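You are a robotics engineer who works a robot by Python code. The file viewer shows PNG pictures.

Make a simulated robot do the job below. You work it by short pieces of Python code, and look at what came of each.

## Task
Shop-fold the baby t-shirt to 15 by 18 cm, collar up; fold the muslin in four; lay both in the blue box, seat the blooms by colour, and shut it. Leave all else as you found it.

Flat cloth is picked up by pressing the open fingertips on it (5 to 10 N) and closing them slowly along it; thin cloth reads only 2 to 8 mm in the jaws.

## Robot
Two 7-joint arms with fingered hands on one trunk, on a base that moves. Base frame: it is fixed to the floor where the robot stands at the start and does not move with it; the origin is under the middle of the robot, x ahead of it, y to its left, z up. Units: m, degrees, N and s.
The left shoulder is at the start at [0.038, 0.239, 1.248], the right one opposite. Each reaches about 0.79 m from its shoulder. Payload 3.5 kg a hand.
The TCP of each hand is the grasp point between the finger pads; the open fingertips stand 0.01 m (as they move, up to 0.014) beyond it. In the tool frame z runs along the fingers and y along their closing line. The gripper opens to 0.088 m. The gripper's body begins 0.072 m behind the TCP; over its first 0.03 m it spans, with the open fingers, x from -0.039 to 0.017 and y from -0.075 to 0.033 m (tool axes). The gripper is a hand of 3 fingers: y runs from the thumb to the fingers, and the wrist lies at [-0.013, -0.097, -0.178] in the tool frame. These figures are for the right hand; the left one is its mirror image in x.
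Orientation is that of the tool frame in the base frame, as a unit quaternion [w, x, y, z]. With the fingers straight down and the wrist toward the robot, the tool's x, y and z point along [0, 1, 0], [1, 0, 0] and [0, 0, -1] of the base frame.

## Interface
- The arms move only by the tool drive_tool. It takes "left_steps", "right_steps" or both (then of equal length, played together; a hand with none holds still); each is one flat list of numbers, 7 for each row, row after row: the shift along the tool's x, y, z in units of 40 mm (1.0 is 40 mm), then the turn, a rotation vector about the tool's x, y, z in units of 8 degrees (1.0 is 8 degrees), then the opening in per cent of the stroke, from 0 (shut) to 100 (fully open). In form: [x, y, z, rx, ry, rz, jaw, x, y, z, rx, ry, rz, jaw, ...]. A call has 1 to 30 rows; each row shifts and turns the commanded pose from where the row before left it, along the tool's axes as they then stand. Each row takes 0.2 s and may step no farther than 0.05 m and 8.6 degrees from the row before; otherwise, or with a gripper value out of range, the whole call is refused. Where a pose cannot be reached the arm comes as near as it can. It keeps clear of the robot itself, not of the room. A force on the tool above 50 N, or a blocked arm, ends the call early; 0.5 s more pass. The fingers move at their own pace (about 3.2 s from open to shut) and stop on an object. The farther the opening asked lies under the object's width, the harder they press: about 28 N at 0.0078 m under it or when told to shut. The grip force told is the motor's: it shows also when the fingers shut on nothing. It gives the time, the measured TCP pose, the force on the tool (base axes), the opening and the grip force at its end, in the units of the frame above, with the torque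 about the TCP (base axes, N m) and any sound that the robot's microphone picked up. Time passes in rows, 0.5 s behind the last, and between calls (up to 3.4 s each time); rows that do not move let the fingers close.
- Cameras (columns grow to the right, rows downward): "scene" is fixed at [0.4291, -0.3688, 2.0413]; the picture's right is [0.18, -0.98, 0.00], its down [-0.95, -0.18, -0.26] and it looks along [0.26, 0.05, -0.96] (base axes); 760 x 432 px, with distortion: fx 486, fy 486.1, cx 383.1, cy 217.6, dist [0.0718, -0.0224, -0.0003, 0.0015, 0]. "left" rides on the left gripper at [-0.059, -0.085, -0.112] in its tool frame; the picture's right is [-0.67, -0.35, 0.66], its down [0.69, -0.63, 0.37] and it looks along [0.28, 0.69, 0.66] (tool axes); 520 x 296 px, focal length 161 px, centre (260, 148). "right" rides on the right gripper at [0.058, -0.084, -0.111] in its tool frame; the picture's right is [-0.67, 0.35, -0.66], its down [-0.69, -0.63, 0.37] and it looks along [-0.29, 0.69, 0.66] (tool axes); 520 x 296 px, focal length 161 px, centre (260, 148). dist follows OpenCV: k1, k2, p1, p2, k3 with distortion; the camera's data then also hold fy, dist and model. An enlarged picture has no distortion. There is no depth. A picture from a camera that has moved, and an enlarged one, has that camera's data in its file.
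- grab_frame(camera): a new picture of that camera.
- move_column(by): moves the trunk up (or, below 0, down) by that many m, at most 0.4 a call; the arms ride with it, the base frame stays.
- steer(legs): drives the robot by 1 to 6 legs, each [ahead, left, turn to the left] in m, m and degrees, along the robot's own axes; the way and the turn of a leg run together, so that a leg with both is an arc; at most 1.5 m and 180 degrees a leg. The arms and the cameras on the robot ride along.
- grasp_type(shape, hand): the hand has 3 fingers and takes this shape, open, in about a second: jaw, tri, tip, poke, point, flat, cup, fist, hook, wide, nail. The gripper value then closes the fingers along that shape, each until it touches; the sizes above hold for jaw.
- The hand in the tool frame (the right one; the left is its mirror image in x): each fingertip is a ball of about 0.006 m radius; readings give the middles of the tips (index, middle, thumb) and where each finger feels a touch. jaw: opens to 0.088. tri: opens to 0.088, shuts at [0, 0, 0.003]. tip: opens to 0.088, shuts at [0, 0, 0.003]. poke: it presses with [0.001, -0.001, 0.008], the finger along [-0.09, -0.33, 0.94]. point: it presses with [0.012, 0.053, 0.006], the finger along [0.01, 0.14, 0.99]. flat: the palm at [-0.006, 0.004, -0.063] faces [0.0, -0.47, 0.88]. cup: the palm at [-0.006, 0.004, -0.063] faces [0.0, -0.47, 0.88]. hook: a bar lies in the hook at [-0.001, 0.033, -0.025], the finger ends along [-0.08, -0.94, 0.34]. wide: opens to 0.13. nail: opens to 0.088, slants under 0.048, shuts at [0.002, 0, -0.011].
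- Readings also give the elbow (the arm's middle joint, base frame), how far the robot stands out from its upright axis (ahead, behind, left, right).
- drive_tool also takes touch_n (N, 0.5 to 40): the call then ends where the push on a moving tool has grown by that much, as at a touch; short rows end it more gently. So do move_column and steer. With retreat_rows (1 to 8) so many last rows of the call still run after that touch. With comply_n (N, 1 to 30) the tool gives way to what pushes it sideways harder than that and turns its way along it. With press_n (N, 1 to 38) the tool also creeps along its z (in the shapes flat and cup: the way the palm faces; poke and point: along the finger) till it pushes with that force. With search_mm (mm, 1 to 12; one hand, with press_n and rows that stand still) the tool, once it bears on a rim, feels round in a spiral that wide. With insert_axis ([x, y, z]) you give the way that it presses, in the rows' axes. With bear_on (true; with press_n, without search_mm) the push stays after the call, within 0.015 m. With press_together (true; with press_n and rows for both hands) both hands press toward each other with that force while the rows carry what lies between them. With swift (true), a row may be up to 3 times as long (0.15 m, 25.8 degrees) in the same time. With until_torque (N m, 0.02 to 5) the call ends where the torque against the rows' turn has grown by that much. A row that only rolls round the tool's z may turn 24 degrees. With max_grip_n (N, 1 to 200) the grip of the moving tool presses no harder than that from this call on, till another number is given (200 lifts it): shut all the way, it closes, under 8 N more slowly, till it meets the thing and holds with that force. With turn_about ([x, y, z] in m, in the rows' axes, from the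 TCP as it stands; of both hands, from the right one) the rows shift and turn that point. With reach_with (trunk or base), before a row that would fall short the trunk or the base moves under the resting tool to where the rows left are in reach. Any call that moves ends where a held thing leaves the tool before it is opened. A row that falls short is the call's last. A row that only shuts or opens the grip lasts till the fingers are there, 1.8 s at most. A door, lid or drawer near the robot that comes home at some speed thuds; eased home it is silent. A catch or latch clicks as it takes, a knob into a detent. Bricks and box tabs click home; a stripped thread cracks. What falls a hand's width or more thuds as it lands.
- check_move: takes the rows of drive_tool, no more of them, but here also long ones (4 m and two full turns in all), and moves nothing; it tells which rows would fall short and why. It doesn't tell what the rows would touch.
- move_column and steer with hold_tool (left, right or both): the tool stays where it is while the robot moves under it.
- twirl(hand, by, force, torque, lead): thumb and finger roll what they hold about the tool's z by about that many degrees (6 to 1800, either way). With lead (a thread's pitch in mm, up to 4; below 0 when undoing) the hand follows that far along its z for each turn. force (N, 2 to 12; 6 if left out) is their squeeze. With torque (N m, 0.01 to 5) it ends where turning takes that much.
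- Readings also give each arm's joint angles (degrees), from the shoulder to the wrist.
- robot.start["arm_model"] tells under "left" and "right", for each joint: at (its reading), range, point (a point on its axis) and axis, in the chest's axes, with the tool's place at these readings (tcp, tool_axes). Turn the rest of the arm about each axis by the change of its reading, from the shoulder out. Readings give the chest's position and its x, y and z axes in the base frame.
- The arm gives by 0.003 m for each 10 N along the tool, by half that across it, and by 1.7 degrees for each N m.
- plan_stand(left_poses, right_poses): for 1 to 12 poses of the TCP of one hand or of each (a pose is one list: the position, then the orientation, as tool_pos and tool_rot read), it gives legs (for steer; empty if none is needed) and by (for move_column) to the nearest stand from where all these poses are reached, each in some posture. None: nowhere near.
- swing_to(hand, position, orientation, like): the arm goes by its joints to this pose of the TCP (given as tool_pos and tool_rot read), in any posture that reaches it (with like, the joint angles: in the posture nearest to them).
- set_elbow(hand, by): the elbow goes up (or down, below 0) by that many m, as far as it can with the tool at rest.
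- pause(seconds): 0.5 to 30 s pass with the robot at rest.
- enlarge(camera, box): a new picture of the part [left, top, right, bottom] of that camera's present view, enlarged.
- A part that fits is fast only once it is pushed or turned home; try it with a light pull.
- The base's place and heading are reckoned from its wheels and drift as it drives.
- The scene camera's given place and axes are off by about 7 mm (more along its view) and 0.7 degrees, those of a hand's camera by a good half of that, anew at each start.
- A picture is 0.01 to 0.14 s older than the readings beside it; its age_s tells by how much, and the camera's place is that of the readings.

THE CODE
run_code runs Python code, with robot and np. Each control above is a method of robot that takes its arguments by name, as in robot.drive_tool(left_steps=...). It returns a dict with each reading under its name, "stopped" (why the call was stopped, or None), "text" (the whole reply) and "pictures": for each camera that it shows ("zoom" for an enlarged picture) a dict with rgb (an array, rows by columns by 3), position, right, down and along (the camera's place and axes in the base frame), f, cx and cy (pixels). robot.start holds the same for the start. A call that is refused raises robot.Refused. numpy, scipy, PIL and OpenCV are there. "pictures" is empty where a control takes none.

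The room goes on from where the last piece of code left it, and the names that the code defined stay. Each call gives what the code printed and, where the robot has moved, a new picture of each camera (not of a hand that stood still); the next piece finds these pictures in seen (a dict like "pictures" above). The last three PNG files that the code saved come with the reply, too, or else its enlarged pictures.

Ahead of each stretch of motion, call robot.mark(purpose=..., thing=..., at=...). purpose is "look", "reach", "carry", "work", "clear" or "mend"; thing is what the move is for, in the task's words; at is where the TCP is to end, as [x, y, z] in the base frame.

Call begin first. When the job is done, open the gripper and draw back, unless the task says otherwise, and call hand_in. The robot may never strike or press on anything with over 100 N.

Request:
begin()

```text
The code runs in /workdir/runs/start0.
time_s: 0.0
left_tool_pos: [0.4679, 0.0808, 1.0831]
left_tool_rot: [-0.001, 0.706, 0.708, 0.0]
left_contact_force: [0.0, 0.0, 0.0]
left_ft_torque: [0.0, 0.0, 0.0]
left_finger_gap: 0.0877
left_grasp_force: 0.1
left_shape: jaw
left_fingertips: [[-0.0049, 0.0495, 0.0028], [0.0092, 0.0503, 0.0032], [0.0007, -0.0497, 0.0011]]
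left_joint angles: [41.5, -7.9, -9.1, 115.7, 58.6, -161.5, 86.5]
left_elbow: [0.228, 0.1671, 1.023]
right_tool_pos: [0.3687, -0.2917, 0.9744]
right_tool_rot: [-0.001, 0.708, 0.706, 0.001]
right_contact_force: [0.0, 0.0, 0.0]
right_ft_torque: [0.0, 0.0, 0.0]
right_finger_gap: 0.0876
right_grasp_force: 0.0
right_shape: jaw
right_fingertips: [[0.005, 0.049, 0.0024], [-0.0082, 0.0497, 0.0028], [-0.0003, -0.0501, 0.0004]]
right_joint angles: [2.7, 31.6, 2.4, 137.4, 65.7, -118.2, 62.0]
right_elbow: [0.056, -0.399, 0.987]
trunk travel left (down, up): [-0.32, 0.135]
robot x, y, heading: [-0.0025, 0.0008, -0.2]
stands out: [0.53, 0.23, 0.31, 0.47]
chest position: [-0.0128, -0.0013, 1.2443]
chest axes: [[0.9987, 0.0001, -0.0516], [0.0, 1.0, 0.001], [0.0516, -0.001, 0.9987]]
at 0 s; pictures: scene, right, left
```

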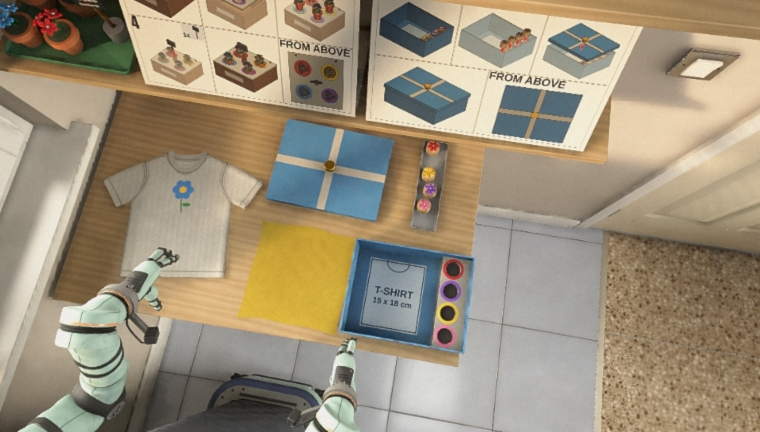

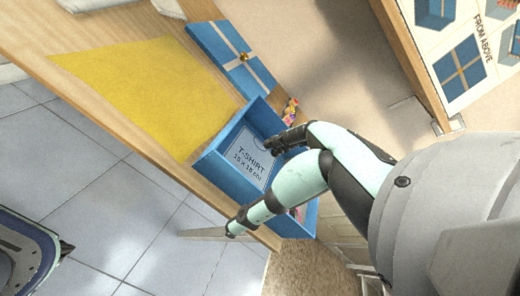

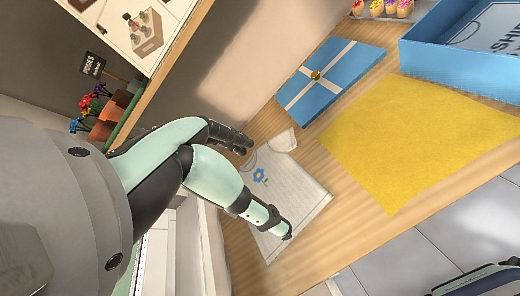

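```python
import numpy as np, cv2
from PIL import Image
print(robot.start.keys())
for k,v in robot.start.items():
    if k not in('pictures','text'): print(k,v)
for c,p in robot.start['pictures'].items():
    print(c,{k:v for k,v in p.items() if k!='rgb'})
def sv(rgb,name): Image.fromarray(np.asarray(rgb).astype(np.uint8)).save(name)
def zoom(cam,box,name):
    r=robot.enlarge(camera=cam,box=box); p=r['pictures']['zoom']; sv(p['rgb'],name); print(p['rgb'].shape); return p
z1=zoom('scene',[360,0,660,170],'a.png')
z2=zoom('scene',[100,0,380,150],'b.png')
z3=zoom('scene',[320,130,500,370],'c.png')
```

```text
dict_keys(['stopped', 'text', 'time_s', 'left_tool_pos', 'left_tool_rot', 'left_contact_force', 'left_ft_torque', 'left_finger_gap', 'left_grasp_force', 'left_shape', 'left_fingertips', 'left_joint angles', 'left_elbow', 'right_tool_pos', 'right_tool_rot', 'right_contact_force', 'right_ft_torque', 'right_finger_gap', 'right_grasp_force', 'right_shape', 'right_fingertips', 'right_joint angles', 'right_elbow', 'trunk travel left (down, up)', 'robot x, y, heading', 'stands out', 'chest position', 'chest axes', 'pictures', 'arm_model'])
stopped None
time_s 0.0
left_tool_pos [0.4679, 0.0808, 1.0831]
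left_tool_rot [-0.001, 0.706, 0.708, 0.0]
left_contact_force [0.0, 0.0, 0.0]
left_ft_torque [0.0, 0.0, 0.0]
left_finger_gap 0.0877
left_grasp_force 0.1
left_shape jaw
left_fingertips [[-0.0049, 0.0495, 0.0028], [0.0092, 0.0503, 0.0032], [0.0007, -0.0497, 0.0011]]
left_joint angles [41.5, -7.9, -9.1, 115.7, 58.6, -161.5, 86.5]
left_elbow [0.228, 0.1671, 1.023]
right_tool_pos [0.3687, -0.2917, 0.9744]
right_tool_rot [-0.001, 0.708, 0.706, 0.001]
right_contact_force [0.0, 0.0, 0.0]
right_ft_torque [0.0, 0.0, 0.0]
right_finger_gap 0.0876
right_grasp_force 0.0
right_shape jaw
right_fingertips [[0.005, 0.049, 0.0024], [-0.0082, 0.0497, 0.0028], [-0.0003, -0.0501, 0.0004]]
right_joint angles [2.7, 31.6, 2.4, 137.4, 65.7, -118.2, 62.0]
right_elbow [0.056, -0.399, 0.987]
trunk travel left (down, up) [-0.32, 0.135]
robot x, y, heading [-0.0025, 0.0008, -0.2]
stands out [0.53, 0.23, 0.31, 0.47]
chest position [-0.0128, -0.0013, 1.2443]
chest axes [[0.9987, 0.0001, -0.0516], [0.0, 1.0, 0.001], [0.0516, -0.001, 0.9987]]
arm_model {'left': {'at': [41.53, -7.88, -9.08, 115.73, 58.64, -161.54, 86.54], 'range': [[-66.0, 170.0], [-23.0, 147.0], [-147.0, 147.0], [2.0, 144.0], [-164.0, 164.0], [-164.0, 164.0], [-172.0, 172.0]], 'point': [[0.0379, 0.1743, 0.0009], [0.0511, 0.2402, 0.0057], [0.1054, 0.2217, -0.064], [0.2523, 0.1684, -0.2085], [0.31, 0.1386, -0.1378], [0.3806, 0.0956, 0.0381], [0.4159, 0.0957, -0.0041]], 'axis': [[0.0004, -0.9556, -0.2945], [0.7475, -0.1953, 0.6349], [-0.6019, 0.2053, 0.7718], [-0.3955, -0.9162, -0.0647], [-0.3637, 0.2209, -0.905], [-0.9838, -0.0552, -0.1708], [-0.6416, -0.0011, 0.7671]], 'slides': [False, False, False, False, False, False, False], 'tcp': [0.4865, 0.0831, -0.1346], 'tool_axes': [[-0.0027, 1.0, -0.0008], [0.9987, 0.0028, 0.0507], [0.0507, -0.0007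, -0.9987]]}, 'right': {'at': [2.73, 31.6, 2.44, 137.44, 65.74, -118.15, 61.97], 'range': [[-66.0, 170.0], [-23.0, 147.0], [-147.0, 147.0], [2.0, 144.0], [-164.0, 164.0], [-164.0, 164.0], [-172.0, 172.0]], 'point': [[0.0378, -0.1717, 0.0013], [0.0388, -0.2391, 0.0014], [0.0431, -0.2865, -0.0754], [0.0819, -0.3977, -0.2526], [0.1626, -0.3744, -0.2061], [0.2869, -0.3022, -0.0753], [0.3223, -0.3023, -0.1174]], 'axis': [[-0.0005, -0.955, 0.2965], [-0.9988, -0.0141, -0.0472], [0.0476, -0.5245, -0.8501], [-0.0553, -0.8511, 0.522], [0.6395, 0.3713, 0.6732], [0.9056, -0.41, 0.109], [0.644, -0.001, -0.7651]], 'slides': [False, False, False, False, False, False, False], 'tcp': [0.3932, -0.2897, -0.2476], 'tool_axes': [[0.0032, 1.0, 0.0014], [0.9985, -0.0033, 0.0539], [0.0539, 0.0012, -0.9985]]}}
scene {'position': array([ 0.4291, -0.3688,  2.0413]), 'right': array([ 0.183 , -0.9831,  0.    ]), 'down': array([-0.9486, -0.1766, -0.2625]), 'along': array([ 0.258 ,  0.048 , -0.9649]), 'f': 486.0, 'cx': 383.1, 'cy': 217.6, 'fy': 486.1, 'dist': array([ 0.0718, -0.0224, -0.0003,  0.0015,  0.    ]), 'model': 'radial', 'age_s': 0.099}
right {'position': array([ 0.2859, -0.2329,  1.0859]), 'right': array([ 0.3463, -0.6736,  0.6529]), 'down': array([-0.6323, -0.6818, -0.3679]), 'along': array([ 0.693 , -0.2854, -0.662 ]), 'f': 160.9, 'cx': 260.0, 'cy': 148.0, 'age_s': 0.085}
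left {'position': array([0.3825, 0.021 , 1.1944]), 'right': array([-0.3493, -0.6697, -0.6555]), 'down': array([-0.6324,  0.6847, -0.3625]), 'along': array([ 0.6914,  0.2879, -0.6626]), 'f': 160.9, 'cx': 260.0, 'cy': 148.0, 'age_s': 0.101}
(434, 760, 3)
(434, 760, 3)
(434, 760, 3)
at 0 s; pictures: a.png, b.png, c.png
```

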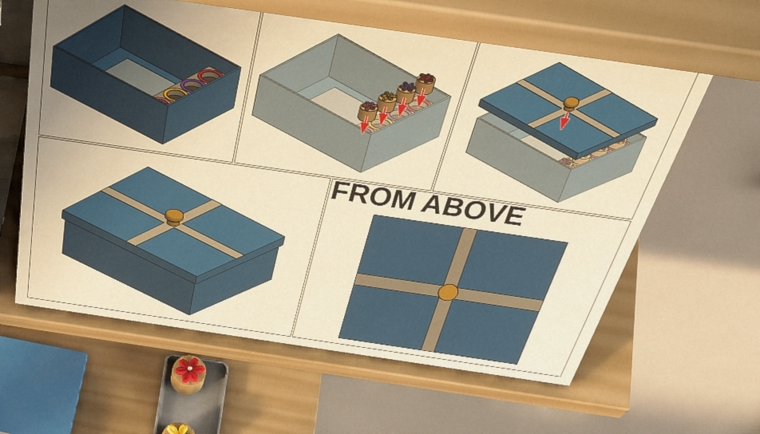

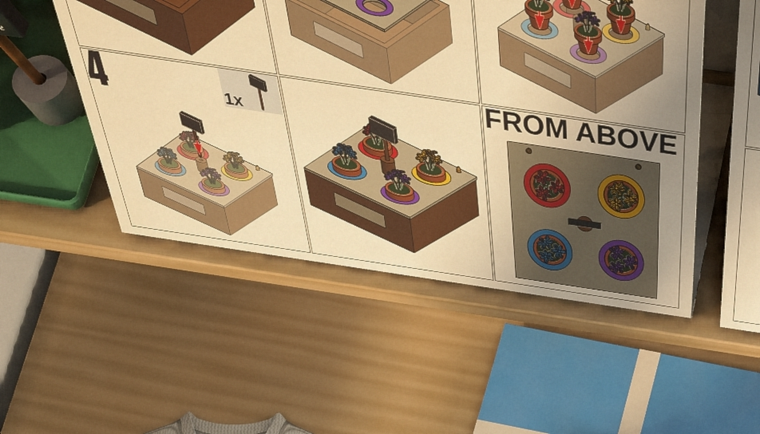

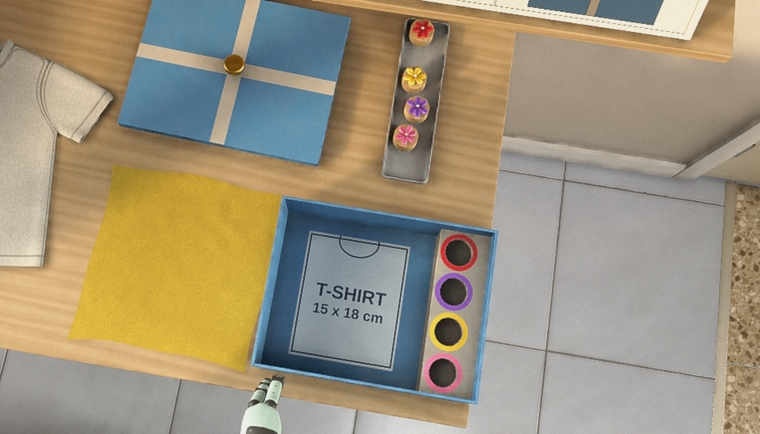

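```python
z4=zoom('scene',[90,135,280,295],'a.png')
z5=zoom('scene',[225,205,365,345],'b.png')
z6=zoom('scene',[330,225,490,360],'c.png')
for z in (z4,z5,z6): print({k:v for k,v in z.items() if k!='rgb'})
```

```text
(434, 760, 3)
(434, 760, 3)
(434, 760, 3)
{'position': array([ 0.4291, -0.3688,  2.0413]), 'right': array([ 0.183 , -0.9831,  0.    ]), 'down': array([-0.9486, -0.1766, -0.2625]), 'along': array([ 0.258 ,  0.048 , -0.9649]), 'f': 1325.1, 'cx': 911.7, 'cy': 224.0, 'age_s': 0.099}
{'position': array([ 0.4291, -0.3688,  2.0413]), 'right': array([ 0.183 , -0.9831,  0.    ]), 'down': array([-0.9486, -0.1766, -0.2625]), 'along': array([ 0.258 ,  0.048 , -0.9649]), 'f': 1514.0, 'cx': 652.8, 'cy': 39.1, 'age_s': 0.099}
{'position': array([ 0.4291, -0.3688,  2.0413]), 'right': array([ 0.183 , -0.9831,  0.    ]), 'down': array([-0.9486, -0.1766, -0.2625]), 'along': array([ 0.258 ,  0.048 , -0.9649]), 'f': 1572.9, 'cx': 293.5, 'cy': -23.9, 'age_s': 0.099}
at 0 s; pictures: a.png, b.png, c.png
```

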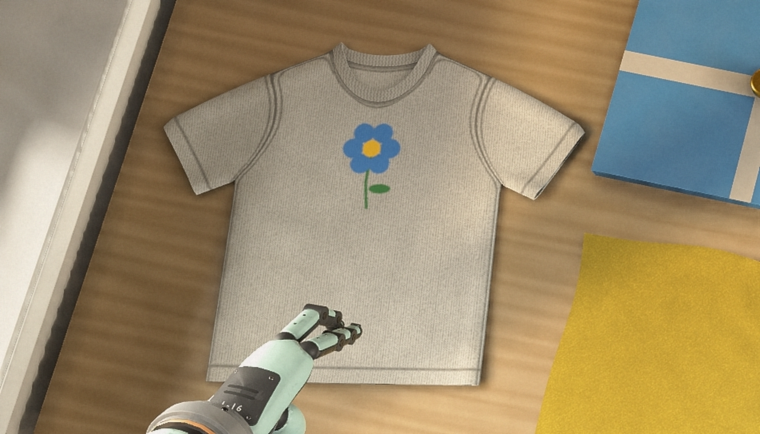

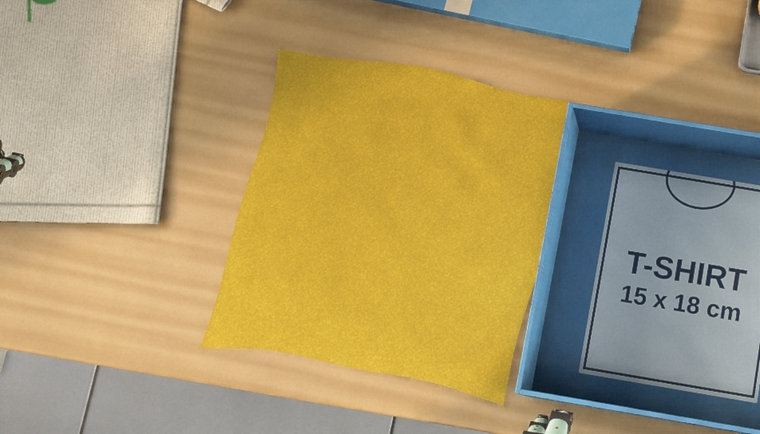

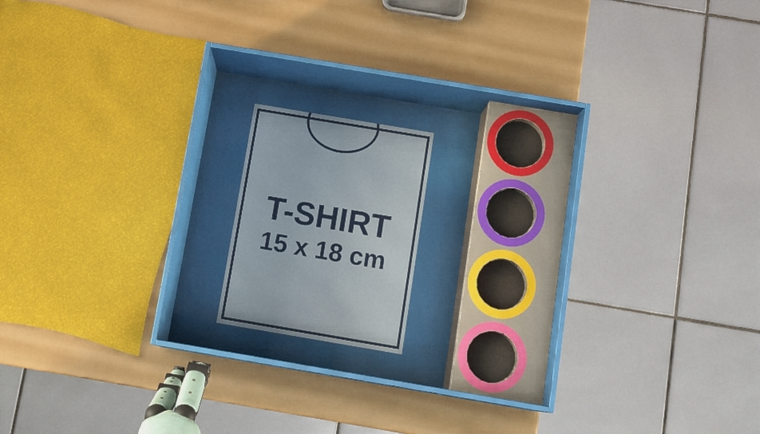

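```python
zl=zoom('left',[210,60,520,240],'a.png')
zr=zoom('right',[30,10,340,240],'b.png')
zl2=zoom('left',[220,110,350,270],'c.png')
for z in (zl,zr,zl2): print({k:v for k,v in z.items() if k!='rgb'})
```

```text
(296, 520, 3)
(296, 520, 3)
(296, 520, 3)
{'position': array([0.3825, 0.021 , 1.1944]), 'right': array([-0.3493, -0.6697, -0.6555]), 'down': array([-0.6324,  0.6847, -0.3625]), 'along': array([ 0.6914,  0.2879, -0.6626]), 'f': 264.6, 'cx': 92.4, 'cy': 144.7, 'age_s': 0.101}
{'position': array([ 0.2859, -0.2329,  1.0859]), 'right': array([ 0.3463, -0.6736,  0.6529]), 'down': array([-0.6323, -0.6818, -0.3679]), 'along': array([ 0.693 , -0.2854, -0.662 ]), 'f': 207.0, 'cx': 334.6, 'cy': 177.6, 'age_s': 0.085}
{'position': array([0.3825, 0.021 , 1.1944]), 'right': array([-0.3493, -0.6697, -0.6555]), 'down': array([-0.6324,  0.6847, -0.3625]), 'along': array([ 0.6914,  0.2879, -0.6626]), 'f': 297.6, 'cx': 213.8, 'cy': 70.3, 'age_s': 0.101}
at 0 s; pictures: a.png, b.png, c.png
```

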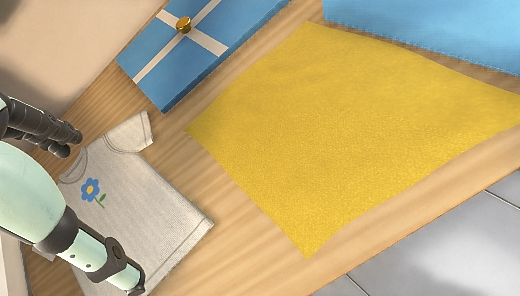

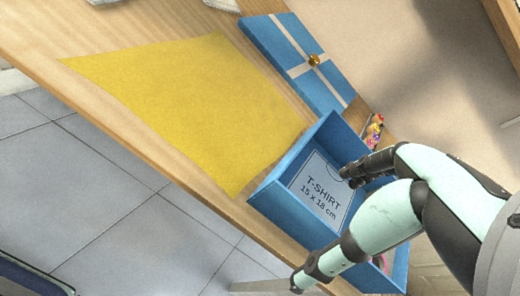

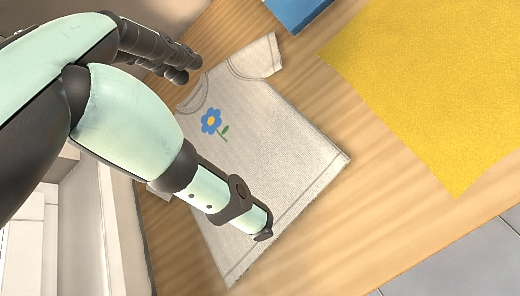

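```python
def ray(p,u,v):
    if 'dist' in p and p.get('dist') is not None and np.any(np.asarray(p['dist'])!=0):
        K=np.array([[p['f'],0,p['cx']],[0,p.get('fy',p['f']),p['cy']],[0,0,1.]])
        x,y=cv2.undistortPoints(np.array([[[u,v]]],float),K,np.asarray(p['dist'],float))[0,0]
    else:
        x=(u-p['cx'])/p['f']; y=(v-p['cy'])/p['f']
    d=np.asarray(p['right'])*x+np.asarray(p['down'])*y+np.asarray(p['along'])
    return np.asarray(p['position'],float),d/np.linalg.norm(d)
def onz(p,u,v,z):
    o,d=ray(p,u,v); return o+d*(z-o[2])/d[2]
def tri(obs):
    A=np.zeros((3,3));b=np.zeros(3);rs=[ray(*o) for o in obs]
    for o,d in rs:
        M=np.eye(3)-np.outer(d,d);A+=M;b+=M@o
    x=np.linalg.solve(A,b)
    return x,[round(float(np.linalg.norm(np.cross(x-o,d))),4) for o,d in rs]
def proj(p,X):
    X=np.asarray(X,float)-p['position']; c=np.array([X@p['right'],X@p['down'],X@p['along']])
    x,y=c[0]/c[2],c[1]/c[2]
    if p.get('dist') is not None:
        k1,k2,p1,p2,k3=p['dist'];r2=x*x+y*y;s=1+k1*r2+k2*r2*r2+k3*r2**3
        x,y=x*s+2*p1*x*y+p2*(r2+2*x*x),y*s+p1*(r2+2*y*y)+2*p2*x*y
    return np.array([p['cx']+p['f']*x,p['cy']+p.get('fy',p['f'])*y])
np.set_printoptions(precision=4,suppress=True)
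print('mus far-left',tri([(z5,278,49),(zl,184,130),(zr,218,33)]))
print('mus near-left',tri([(z5,203,347),(zl,309,258),(zr,58,60)]))
print('mus near-right',tri([(z5,503,405),(zr,232,198)]))
print('shirt hem right',tri([(z4,480,386),(zl,214,225)]))
print('box rim FL',tri([(z6,206,43),(zr,333,110)]))
print('box rim NL',tri([(z6,152,343),(zr,247,201)]))
print('lid knob',tri([(z3,234,64),(zl,184,24),(zr,314,61)]))
print('flower',tri([(z4,372,148),(zl2,211,121)]))
```

```text
mus far-left (array([0.7088, 0.0269, 0.7327]), [0.0026, 0.0054, 0.0044])
mus near-left (array([0.437 , 0.0275, 0.7368]), [0.0087, 0.01, 0.0043])
mus near-right (array([ 0.4425, -0.239 ,  0.7375]), [0.0003, 0.0003])
shirt hem right (array([0.544 , 0.109 , 0.6757]), [0.0034, 0.0034])
box rim FL (array([ 0.683 , -0.2552,  0.8444]), [0.0032, 0.0032])
box rim NL (array([ 0.4526, -0.2542,  0.7467]), [0.0059, 0.0059])
lid knob (array([ 0.8888, -0.1317,  0.7727]), [0.0002, 0.0046, 0.0046])
flower (array([0.7557, 0.2724, 0.7355]), [0.0098, 0.0098])
at 0 s; pictures: none, as the robot has not moved
```

```python
def projN(p,X):
    X=X-np.asarray(p['position']); cz=X@p['along']; x=(X@p['right'])/cz; y=(X@p['down'])/cz
    if p.get('dist') is not None:
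        k1,k2,p1,p2,k3=p['dist'];r2=x*x+y*y;s=1+k1*r2+k2*r2*r2+k3*r2**3
        x,y=x*s+2*p1*x*y+p2*(r2+2*x*x),y*s+p1*(r2+2*y*y)+2*p2*x*y
    u=p['cx']+p['f']*x; v=p['cy']+p.get('fy',p['f'])*y
    u[cz<=0]=-1e4
    return u,v
def ortho(ps,xr,yr,z,res=0.0005,grid=0.05,name=None):
    if isinstance(ps,dict): ps=[ps]
    xs=np.arange(xr[1],xr[0],-res); ys=np.arange(yr[1],yr[0],-res)
    X,Y=np.meshgrid(xs,ys,indexing='ij'); P=np.stack([X,Y,np.full_like(X,z)],-1)
    out=np.zeros(X.shape+(3,),np.uint8)
    for p in ps:
        u,v=projN(p,P); im=np.asarray(p['rgb']).astype(np.uint8)
        m=(u>=0)&(v>=0)&(u<=im.shape[1]-1)&(v<=im.shape[0]-1)
        w=cv2.remap(im,(u-0.5).astype(np.float32),(v-0.5).astype(np.float32),cv2.INTER_CUBIC,borderMode=cv2.BORDER_REPLICATE)
        out[m]=w[m]
    raw=out.copy()
    if grid:
        ov=out.copy()
        for x in np.arange(np.ceil(xr[0]/grid)*grid,xr[1],grid):
            r=int(round((xr[1]-x)/res)); cv2.line(ov,(0,r),(out.shape[1],r),(255,0,0),1)
        for y in np.arange(np.ceil(yr[0]/grid)*grid,yr[1],grid):
            c=int(round((yr[1]-y)/res)); cv2.line(ov,(c,0),(c,out.shape[0]),(255,0,0),1)
        out=cv2.addWeighted(out,0.7,ov,0.3,0)
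        for x in np.arange(np.ceil(xr[0]/grid)*grid,xr[1],grid):
            r=int(round((xr[1]-x)/res)); cv2.putText(out,'%.2f'%x,(2,r-2),0,0.4,(255,255,255),1,cv2.LINE_AA)
        for y in np.arange(np.ceil(yr[0]/grid)*grid,yr[1],grid):
            c=int(round((yr[1]-y)/res)); cv2.putText(out,'%.2f'%y,(c+2,12),0,0.4,(255,255,255),1,cv2.LINE_AA)
    if name: sv(out,name)
    return raw
S0=robot.start['pictures']['scene']
_=ortho([S0,z3,z4,z5,z6],(0.35,1.15),(-0.7,0.65),0.735,res=0.001,name='a.png')
zb=zoom('right',[160,80,330,245],'b.png')
zc=zoom('left',[380,0,520,110],'c.png')
```

```text
(296, 520, 3)
(296, 520, 3)
at 0 s; pictures: a.png, b.png, c.png
```

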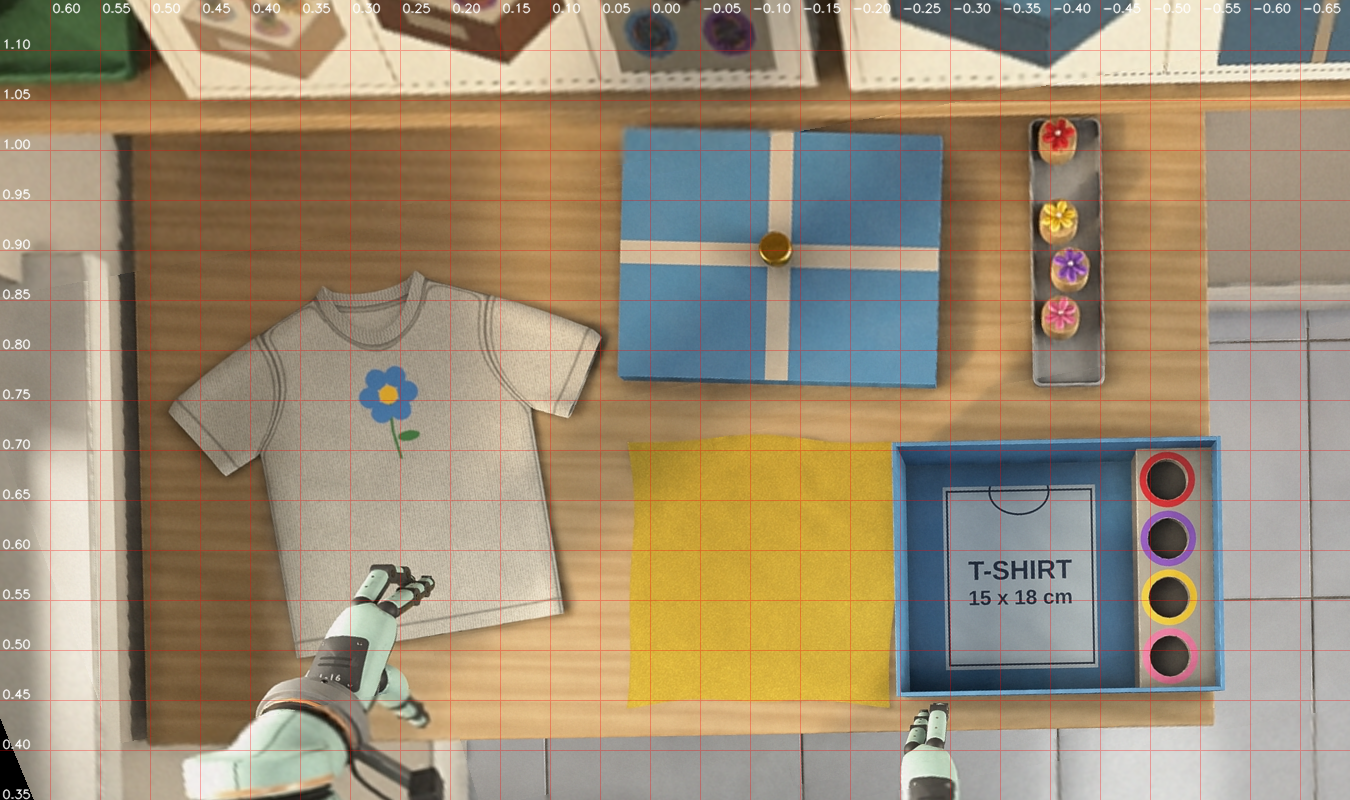

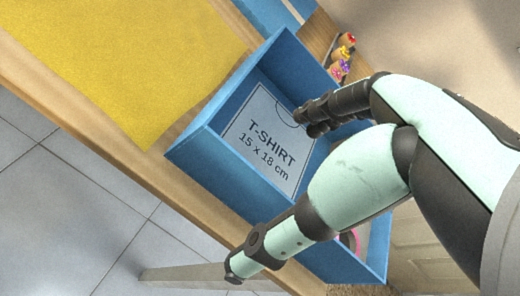

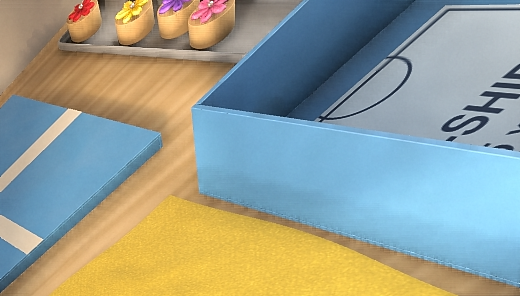

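```python
za=zoom('scene',[150,140,277,212],'a.png')
zb2=zoom('left',[250,115,310,175],'b.png')
zc2=zoom('left',[250,180,345,270],'c.png')
for n in 'bc':
    im=Image.open(n+'.png'); im.resize((1040,592),Image.BICUBIC).save(n+'.png')
```

```text
(434, 760, 3)
(296, 520, 3)
(296, 520, 3)
at 0 s; pictures: a.png, b.png, c.png
```

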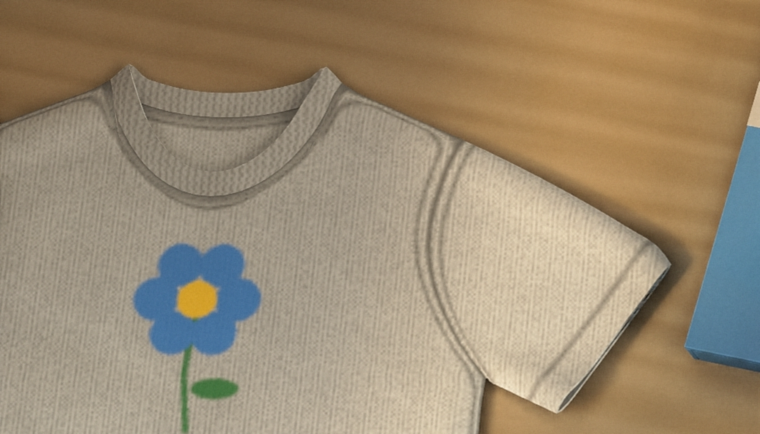

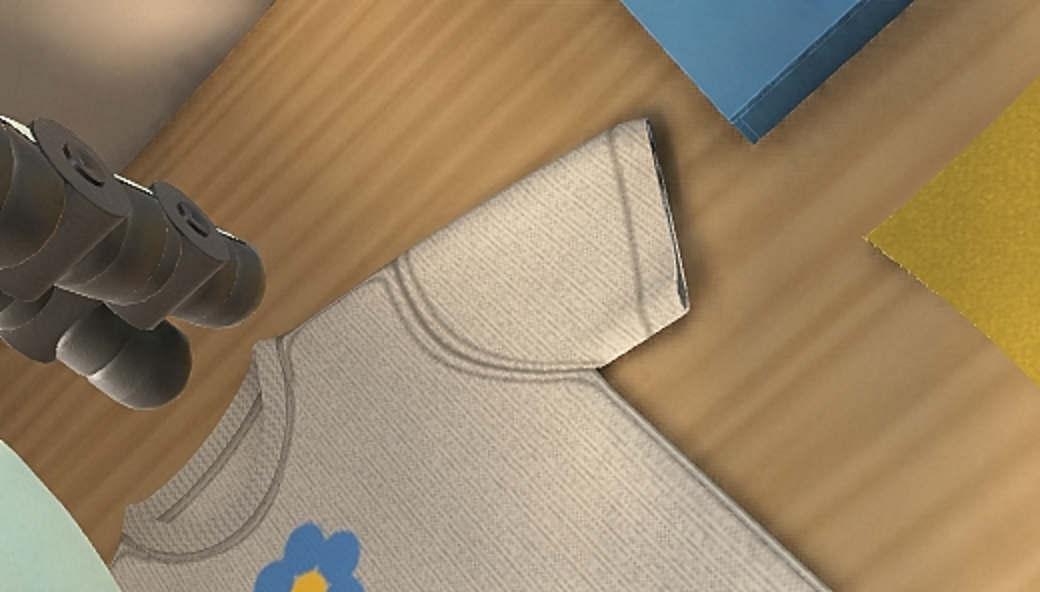

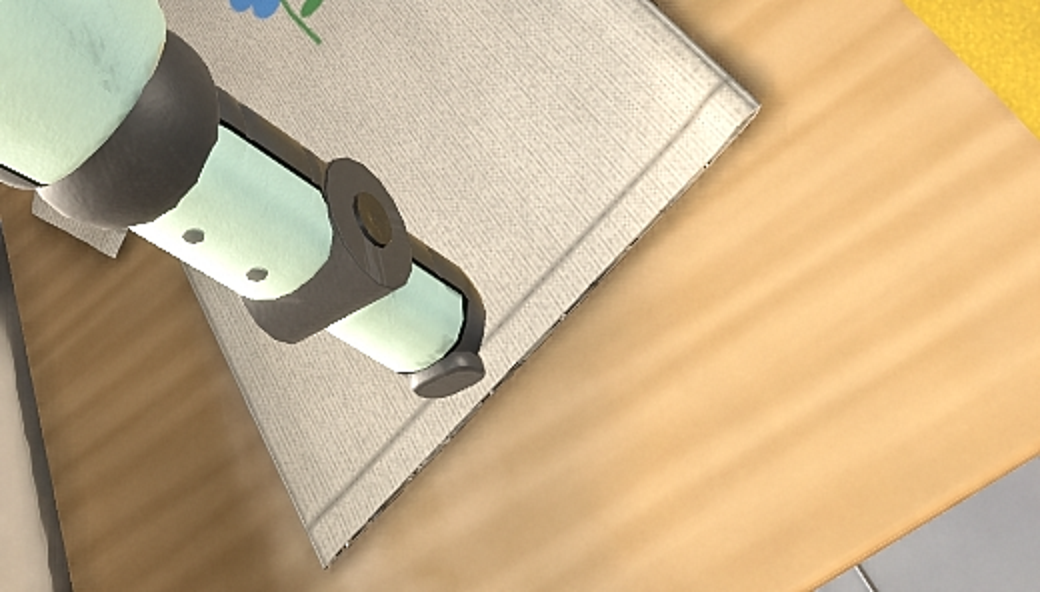

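```python
zd=zoom('left',[20,0,260,150],'a.png')
ze=zoom('scene',[0,0,250,142],'b.png')
zf=zoom('scene',[0,200,400,432],'c.png')
Image.open('a.png').resize((1040,592),Image.BICUBIC).save('a.png')
```

```text
(296, 520, 3)
(434, 760, 3)
(434, 760, 3)
at 0 s; pictures: b.png, c.png, a.png
```

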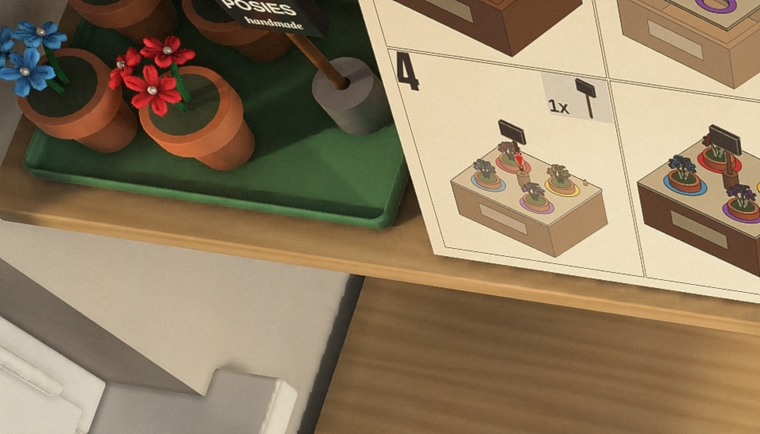

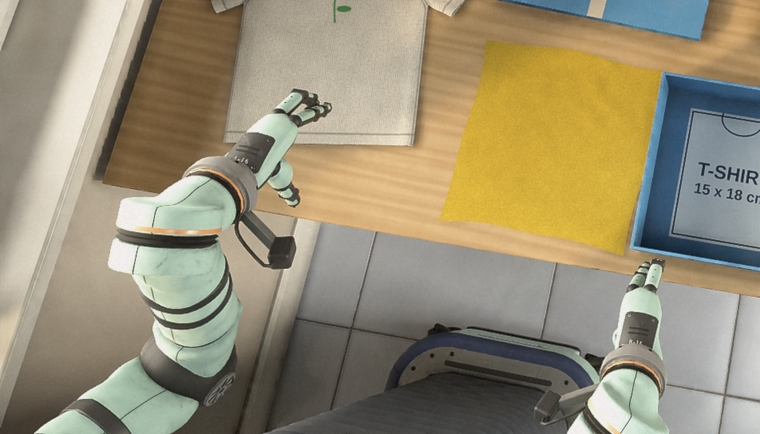

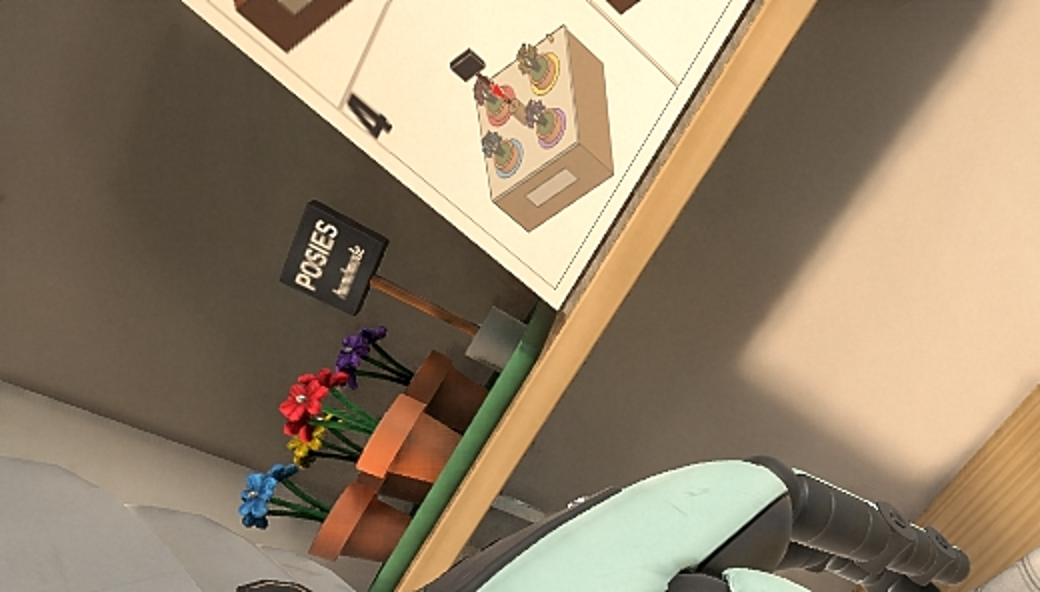

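```python
print('card corner',tri([(ze,436,255),(zd,279,155)]))
print('red flower',tri([(ze,152,90),(zd,150,199)]))
print('4',tri([(ze,407,72),(zd,185,58)]))
for z in (1.15,1.17,1.19): print('shelf edge',z,onz(ze,365,276,z),onz(ze,2,220,z))
print('wall floor',onz(zf,322,222,0),onz(zf,275,400,0))
print('table corner',onz(zf,104,183,0.735))
for z in (0.75,0.8,0.9): print('sill',z,onz(ze,297,395,z),onz(ze,215,368,z),onz(zf,0,415,z))
for z in (0.1,0.2,0.3): print('base front',z,onz(zf,500,332,z),onz(zf,385,390,z),onz(zf,600,375,z))
print('box rim FL',tri([(z6,206,43),(zb,285,27),(zc,193,105)]))
print('box rim NL',tri([(z6,152,343),(zb,205,124)]))
print('lid near right corner',tri([(z3,319,162),(zc,162,134)]))
print('pink',tri([(z3,405,135),(zc,210,10)]))
print('red',tri([(z3,422,30),(zc,80,10),(zb,347,39)]))
import inspect
print([m for m in dir(robot) if not m.startswith('_')])
r=robot.check_move(left_steps=[0,5,8,0,0,0,100]); print(r)
```

```text
card corner (array([0.8436, 0.1889, 1.1708]), [0.0051, 0.0051])
red flower (array([0.8782, 0.3383, 1.2553]), [0.0047, 0.0047])
4 (array([0.9049, 0.1716, 1.2795]), [0.003, 0.003])
shelf edge 1.15 [0.8305 0.2379 1.15  ] [0.8261 0.4902 1.15  ]
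shelf edge 1.17 [0.8215 0.2243 1.17  ] [0.8172 0.471  1.17  ]
shelf edge 1.19 [0.8125 0.2107 1.19  ] [0.8082 0.4517 1.19  ]
wall floor [0.4002 0.493  0.    ] [0.0337 0.4827 0.    ]
table corner [0.4063 0.5003 0.735 ]
sill 0.75 [0.8799 0.5332 0.75  ] [0.8923 0.6184 0.75  ] [0.0956 0.5174 0.75  ]
sill 0.8 [0.8625 0.4983 0.8   ] [0.8743 0.5802 0.8   ] [0.1086 0.4831 0.8   ]
sill 0.9 [0.8276 0.4284 0.9   ] [0.8385 0.5037 0.9   ] [0.1344 0.4145 0.9   ]
base front 0.1 [0.2583 0.0359 0.1   ] [0.1106 0.2328 0.1   ] [ 0.2157 -0.179   0.1   ]
base front 0.2 [0.2671 0.015  0.2   ] [0.127  0.2019 0.2   ] [ 0.2267 -0.1888  0.2   ]
base front 0.3 [ 0.2759 -0.0058  0.3   ] [0.1434 0.1709 0.3   ] [ 0.2377 -0.1986  0.3   ]
box rim FL (array([ 0.683 , -0.2541,  0.8411]), [0.0026, 0.0051, 0.0046])
box rim NL (array([ 0.4523, -0.2593,  0.8472]), [0.0014, 0.0014])
lid near right corner (array([ 0.7652, -0.2888,  0.7413]), [0.0037, 0.0037])
pink (array([ 0.8248, -0.4095,  0.7635]), [0.0034, 0.0034])
red (array([ 0.9988, -0.4058,  0.7678]), [0.0005, 0.002, 0.0016])
['Refused', 'start']
{'stopped': None, 'text': 'left hand would fall short: row 1 (row 1: the arm is stretched; short by 0.044 m and 0.0 degrees; the last pose is in reach with the trunk moved by -0.15 m; with reach_with the robot looks for a place from which the rows are in reach)\nleft fingertips at the last pose, as now bent (base frame): [[0.715, 0.078, 0.762], [0.716, 0.092, 0.761], [0.616, 0.083, 0.763]]', 'left hand would fall short': 'row 1 (row 1: the arm is stretched; short by 0.044 m and 0.0 degrees; the last pose is in reach with the trunk moved by -0.15 m; with reach_with the robot looks for a place from which the rows are in reach)', 'left fingertips at the last pose, as now bent (base frame)': [[0.715, 0.078, 0.762],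 [0.716, 0.092, 0.761], [0.616, 0.083, 0.763]], 'pictures': {}}
at 0 s; pictures: scene
```

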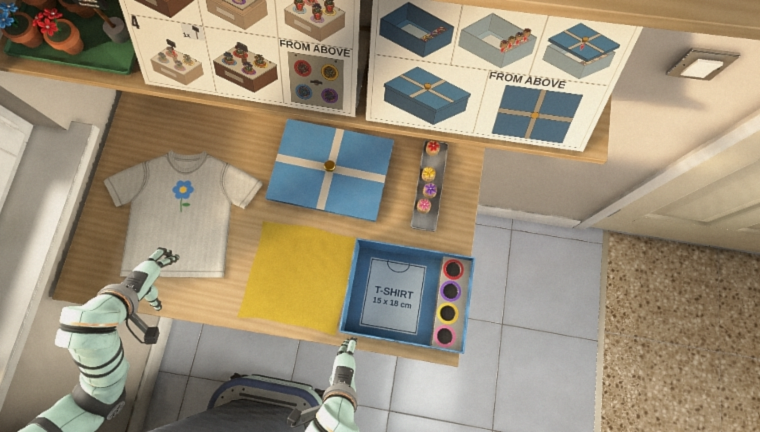

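```python
from scipy.spatial.transform import Rotation as Rot, Slerp
from scipy.optimize import least_squares
def q2R(q): return Rot.from_quat([q[1],q[2],q[3],q[0]])
def R2q(R): x,y,z,w=R.as_quat(); return [float(w),float(x),float(y),float(z)]
R0=Rot.from_matrix(np.array([[0,1,0],[1,0,0],[0,0,-1.]]).T)
def ori(yaw=0,pitch=0,roll=0):
    # yaw about base z; pitch>0: fingers swing toward tool +y (forward); roll about tool y
    return Rot.from_euler('z',yaw,degrees=True)*R0*Rot.from_euler('x',-pitch,degrees=True)*Rot.from_euler('y',roll,degrees=True)
print(ori(0,30).as_matrix(), ori(0,0,30).as_matrix())
def P(pos,*a): return list(map(float,pos))+R2q(ori(*a))
AM=robot.start['arm_model']
def fk(h,q):
    m=AM[h]; Rm=np.eye(3); t=np.zeros(3); pts=[]
    for i in range(7):
        p=np.array(m['point'][i]); a=np.array(m['axis'][i]); a=a/np.linalg.norm(a)
        pts.append(Rm@p+t)
        Ri=Rot.from_rotvec(a*np.radians(q[i]-m['at'][i])).as_matrix()
        t=Rm@(p-Ri@p)+t; Rm=Rm@Ri
    return Rm@np.array(m['tcp'])+t, Rm@np.array(m['tool_axes']).T, pts
for h in('left','right'):
    p,Rm,pts=fk(h,AM[h]['at']); print(h,p,[np.round(np.linalg.norm(pts[i+1]-pts[i]),3) for i in range(6)])
Lp=[P([0.80,0.37,0.742],0),P([0.78,0.37,1.07],0,35),P([0.48,0.37,0.75],0,20),P([0.81,0.40,0.742],-20),P([0.81,0.15,0.742],-30)]
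Rp=[P([0.84,0.17,0.742],10),P([0.78,0.17,1.07],0,35),P([0.48,0.17,0.75],0,20),P([0.54,0.46,0.742],45),P([0.54,0.08,0.742],20)]
print(robot.plan_stand(left_poses=Lp,right_poses=Rp)['text'])
print(robot.plan_stand(left_poses=Lp[:3],right_poses=Rp[:3])['text'])
print(robot.plan_stand(right_poses=[P([0.99,-0.405,0.76],0)])['text'])
print(robot.plan_stand(right_poses=[P([0.99,-0.405,0.76],0),P([0.49,-0.5,0.80],0),P([0.49,-0.5,0.90],0)])['text'])
```

```text
[[ 0.     0.866  0.5  ]
 [ 1.     0.     0.   ]
 [ 0.     0.5   -0.866]] [[ 0.     1.     0.   ]
 [ 0.866  0.     0.5  ]
 [ 0.5    0.    -0.866]]
left [ 0.4865  0.0831 -0.1346] [np.float64(0.067), np.float64(0.09), np.float64(0.213), np.float64(0.096), np.float64(0.194), np.float64(0.055)]
right [ 0.3932 -0.2897 -0.2476] [np.float64(0.067), np.float64(0.09), np.float64(0.213), np.float64(0.096), np.float64(0.194), np.float64(0.055)]
legs: None
by: None
legs: None
by: None
legs: [[0.3, -0.075, 0.0], [0.0, 0.0, 15.0]]
by: -0.2
legs: [[0.3, -0.075, 0.0], [0.0, 0.0, 15.0]]
by: -0.2
at 0 s; pictures: scene
```

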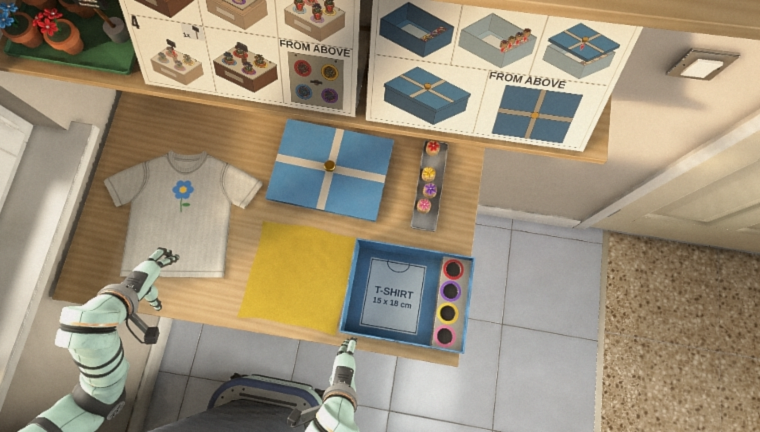

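```python
for i,p in enumerate(Lp): print('L',i,robot.plan_stand(left_poses=[p])['text'].replace('\n',' '))
for i,p in enumerate(Rp): print('R',i,robot.plan_stand(right_poses=[p])['text'].replace('\n',' '))
for i in range(3): print('both',i,robot.plan_stand(left_poses=[Lp[i]],right_poses=[Rp[i]])['text'].replace('\n',' '))
def chest(bx,by,dz,yaw=0,bow=3):
    Rc=Rot.from_euler('zy',[0,bow],degrees=True); Rc=Rot.from_euler('z',yaw,degrees=True)*Rc
    return np.array([bx-0.011,by,1.2443+dz]),Rc.as_matrix()
def ik(h,pos,R,ch,q0=None,w=0.002):
    cp,cR=ch; pt=cR.T@(np.asarray(pos)-cp); Rt=cR.T@R.as_matrix()
    rg=np.array(AM[h]['range']); q0=np.array(AM[h]['at'] if q0 is None else q0,float); q0=np.clip(q0,rg[:,0]+2.1,rg[:,1]-2.1)
    def f(q):
        p,Rm,_=fk(h,q); return np.r_[(p-pt),0.2*Rot.from_matrix(Rm@Rt.T).as_rotvec(),w*np.radians(q-q0)]
    s=least_squares(f,q0,bounds=(rg[:,0]+2,rg[:,1]-2),max_nfev=60)
    e=f(s.x); pts=fk(h,s.x)[2]
    return s.x,np.linalg.norm(e[:3]),np.degrees(np.linalg.norm(e[3:6])/0.2),[cp+cR@p for p in pts]
for st in [(0.2,0.15,-0.15),(0.25,0.15,-0.15)]:
    ch=chest(*st); print(st)
    for h,Ps in(('left',Lp),('right',Rp)):
        for p in Ps:
            q,e,er,pts=ik(h,p[:3],q2R(p[3:]),ch); print(h,p[:3],np.round(q),round(e,3),round(er,1),'elb',np.round(pts[3],2))
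```

```text
L 0 legs: [[0.075, 0.075, 0.0]] by: -0.3
L 1 legs: [[0.15, 0.0, 0.0]] by: 0.0
L 2 legs: [] by: -0.1
L 3 legs: [[0.15, 0.0, 0.0]] by: -0.3
L 4 legs: [[0.15, 0.0, 0.0]] by: -0.3
R 0 legs: [[0.225, 0.225, 0.0]] by: -0.2
R 1 legs: [[0.15, 0.15, 0.0]] by: -0.1
R 2 legs: [[0.0, 0.15, 0.0]] by: -0.1
R 3 legs: [[0.075, 0.225, 0.0]] by: -0.3
R 4 legs: [[0.075, 0.075, 0.0]] by: -0.1
both 0 legs: [[0.225, 0.225, 0.0]] by: -0.2
both 1 legs: [[0.15, 0.15, 0.0]] by: -0.1
both 2 legs: [[0.0, 0.15, 0.0]] by: -0.1
(0.2, 0.15, -0.15)
left [0.8, 0.37, 0.742] [ 37.  19. -13.  77.  38. -82.  43.] 0.0 0.0 elb [0.43 0.46 0.87]
left [0.78, 0.37, 1.07] [  47.   23.   -1.  116.   42. -104.   52.] 0.0 0.0 elb [0.47 0.47 0.92]
left [0.48, 0.37, 0.75] [-41. -12.  -7. 142.  23. -53.  -8.] 0.003 0.3 elb [0.05 0.31 0.86]
left [0.81, 0.4, 0.742] [ 39.  19.  -1.  68.  52. -80.   7.] 0.0 0.0 elb [0.44 0.46 0.88]
left [0.81, 0.15, 0.742] [ 53.   2. -23.  53.  42. -69.  21.] 0.0 0.0 elb [0.48 0.35 0.92]
right [0.84, 0.17, 0.742] [ 65.  -3. -28.  32.  30. -61.  46.] 0.0 0.0 elb [ 0.5  -0.    0.97]
right [0.78, 0.17, 1.07] [  65.    4.  -28.   97.   24. -111.   78.] 0.0 0.0 elb [ 0.51 -0.04  0.97]
right [0.48, 0.17, 0.75] [   8.    9.  -72.  121.   -9. -114.  101.] 0.0 0.0 elb [ 0.27 -0.11  0.79]
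right [0.54, 0.46, 0.742] [ 80. -21. -87.  53.  58. -61.  78.] 0.002 0.4 elb [0.46 0.1  1.  ]
right [0.54, 0.08, 0.742] [   8.   17.  -38.  128.   34. -104.   59.] 0.0 0.0 elb [ 0.28 -0.16  0.8 ]
(0.25, 0.15, -0.15)
left [0.8, 0.37, 0.742] [ 28.  20. -12.  91.  39. -90.  47.] 0.0 0.0 elb [0.44 0.47 0.85]
left [0.78, 0.37, 1.07] [  43.   21.    1.  127.   47. -116.   57.] 0.0 0.0 elb [0.51 0.47 0.9 ]
left [0.48, 0.37, 0.75] [-56. -21.  -6. 142.  43. -44. -37.] 0.013 2.4 elb [0.07 0.25 0.91]
left [0.81, 0.4, 0.742] [ 29.  18.   1.  84.  52. -88.  12.] 0.0 0.0 elb [0.45 0.47 0.85]
left [0.81, 0.15, 0.742] [ 43.   4. -26.  72.  41. -79.  30.] 0.0 0.0 elb [0.5  0.37 0.88]
right [0.84, 0.17, 0.742] [ 51.  -0. -30.  59.  29. -78.  55.] 0.0 0.0 elb [ 0.52 -0.04  0.91]
right [0.78, 0.17, 1.07] [  60.    1.  -29.  108.   25. -123.   81.] 0.0 0.0 elb [ 0.55 -0.03  0.95]
right [0.48, 0.17, 0.75] [   4.   10.  -79.  124.  -13. -119.  106.] 0.0 0.0 elb [ 0.29 -0.11  0.79]
right [0.54, 0.46, 0.742] [ 78. -21. -88.  62.  55. -69.  88.] 0.002 0.5 elb [0.51 0.1  0.99]
right [0.54, 0.08, 0.742] [   1.   19.  -43.  135.   29. -106.   62.] 0.0 0.0 elb [ 0.29 -0.17  0.8 ]
at 0 s; pictures: scene
```

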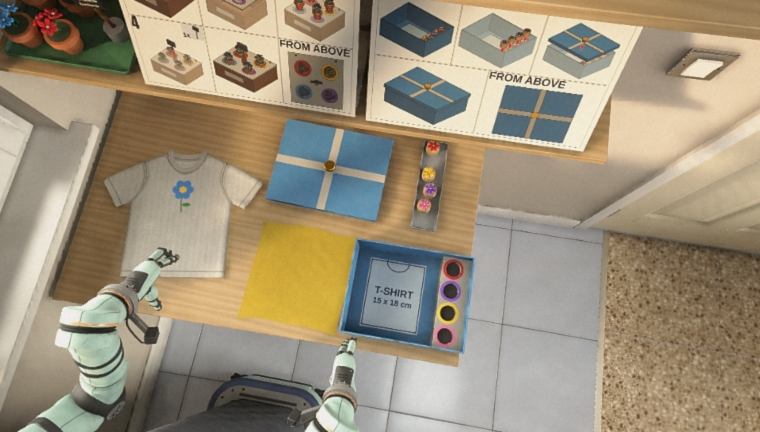

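```python
for x in np.arange(0.56,0.86,0.02):
    r=robot.plan_stand(left_poses=[P([x,0.24,0.742],0)])
    print(round(x,2),r['text'].replace('\n',' '))
for dz in (0,-0.1,-0.2,-0.3):
    ch=chest(0,0,dz); 
    xs=[x for x in np.arange(0.2,0.8,0.01) if ik('left',[x,0.24,0.742],ori(0),ch)[1]<0.001]
    print(dz,round(min(xs),2),round(max(xs),2))
for z in (0.4,0.6,0.735,0.9): print(z,onz(zf,470,375,z))
```

```text
0.56 legs: [] by: -0.1
0.58 legs: [] by: -0.1
0.6 legs: [] by: -0.2
0.62 legs: [] by: -0.2
0.64 legs: [] by: -0.2
0.66 legs: [] by: -0.2
0.68 legs: [] by: -0.3
0.7 legs: [] by: -0.3
0.72 legs: [] by: -0.3
0.74 legs: [[0.075, 0.0, 0.0]] by: -0.2
0.76 legs: [[0.075, 0.0, 0.0]] by: -0.3
0.78 legs: [[0.075, 0.0, 0.0]] by: -0.3
0.8 legs: [[0.075, 0.0, 0.0]] by: -0.3
0.82 legs: [[0.15, 0.0, 0.0]] by: -0.2
0.84 legs: [[0.15, 0.0, 0.0]] by: -0.3
0 0.2 0.62
-0.1 0.2 0.68
-0.2 0.34 0.71
-0.3 0.38 0.73
0.4 [0.2087 0.0061 0.4   ]
0.6 [ 0.2356 -0.0396  0.6   ]
0.735 [ 0.2537 -0.0704  0.735 ]
0.9 [ 0.2759 -0.1081  0.9   ]
at 0 s; pictures: scene
```

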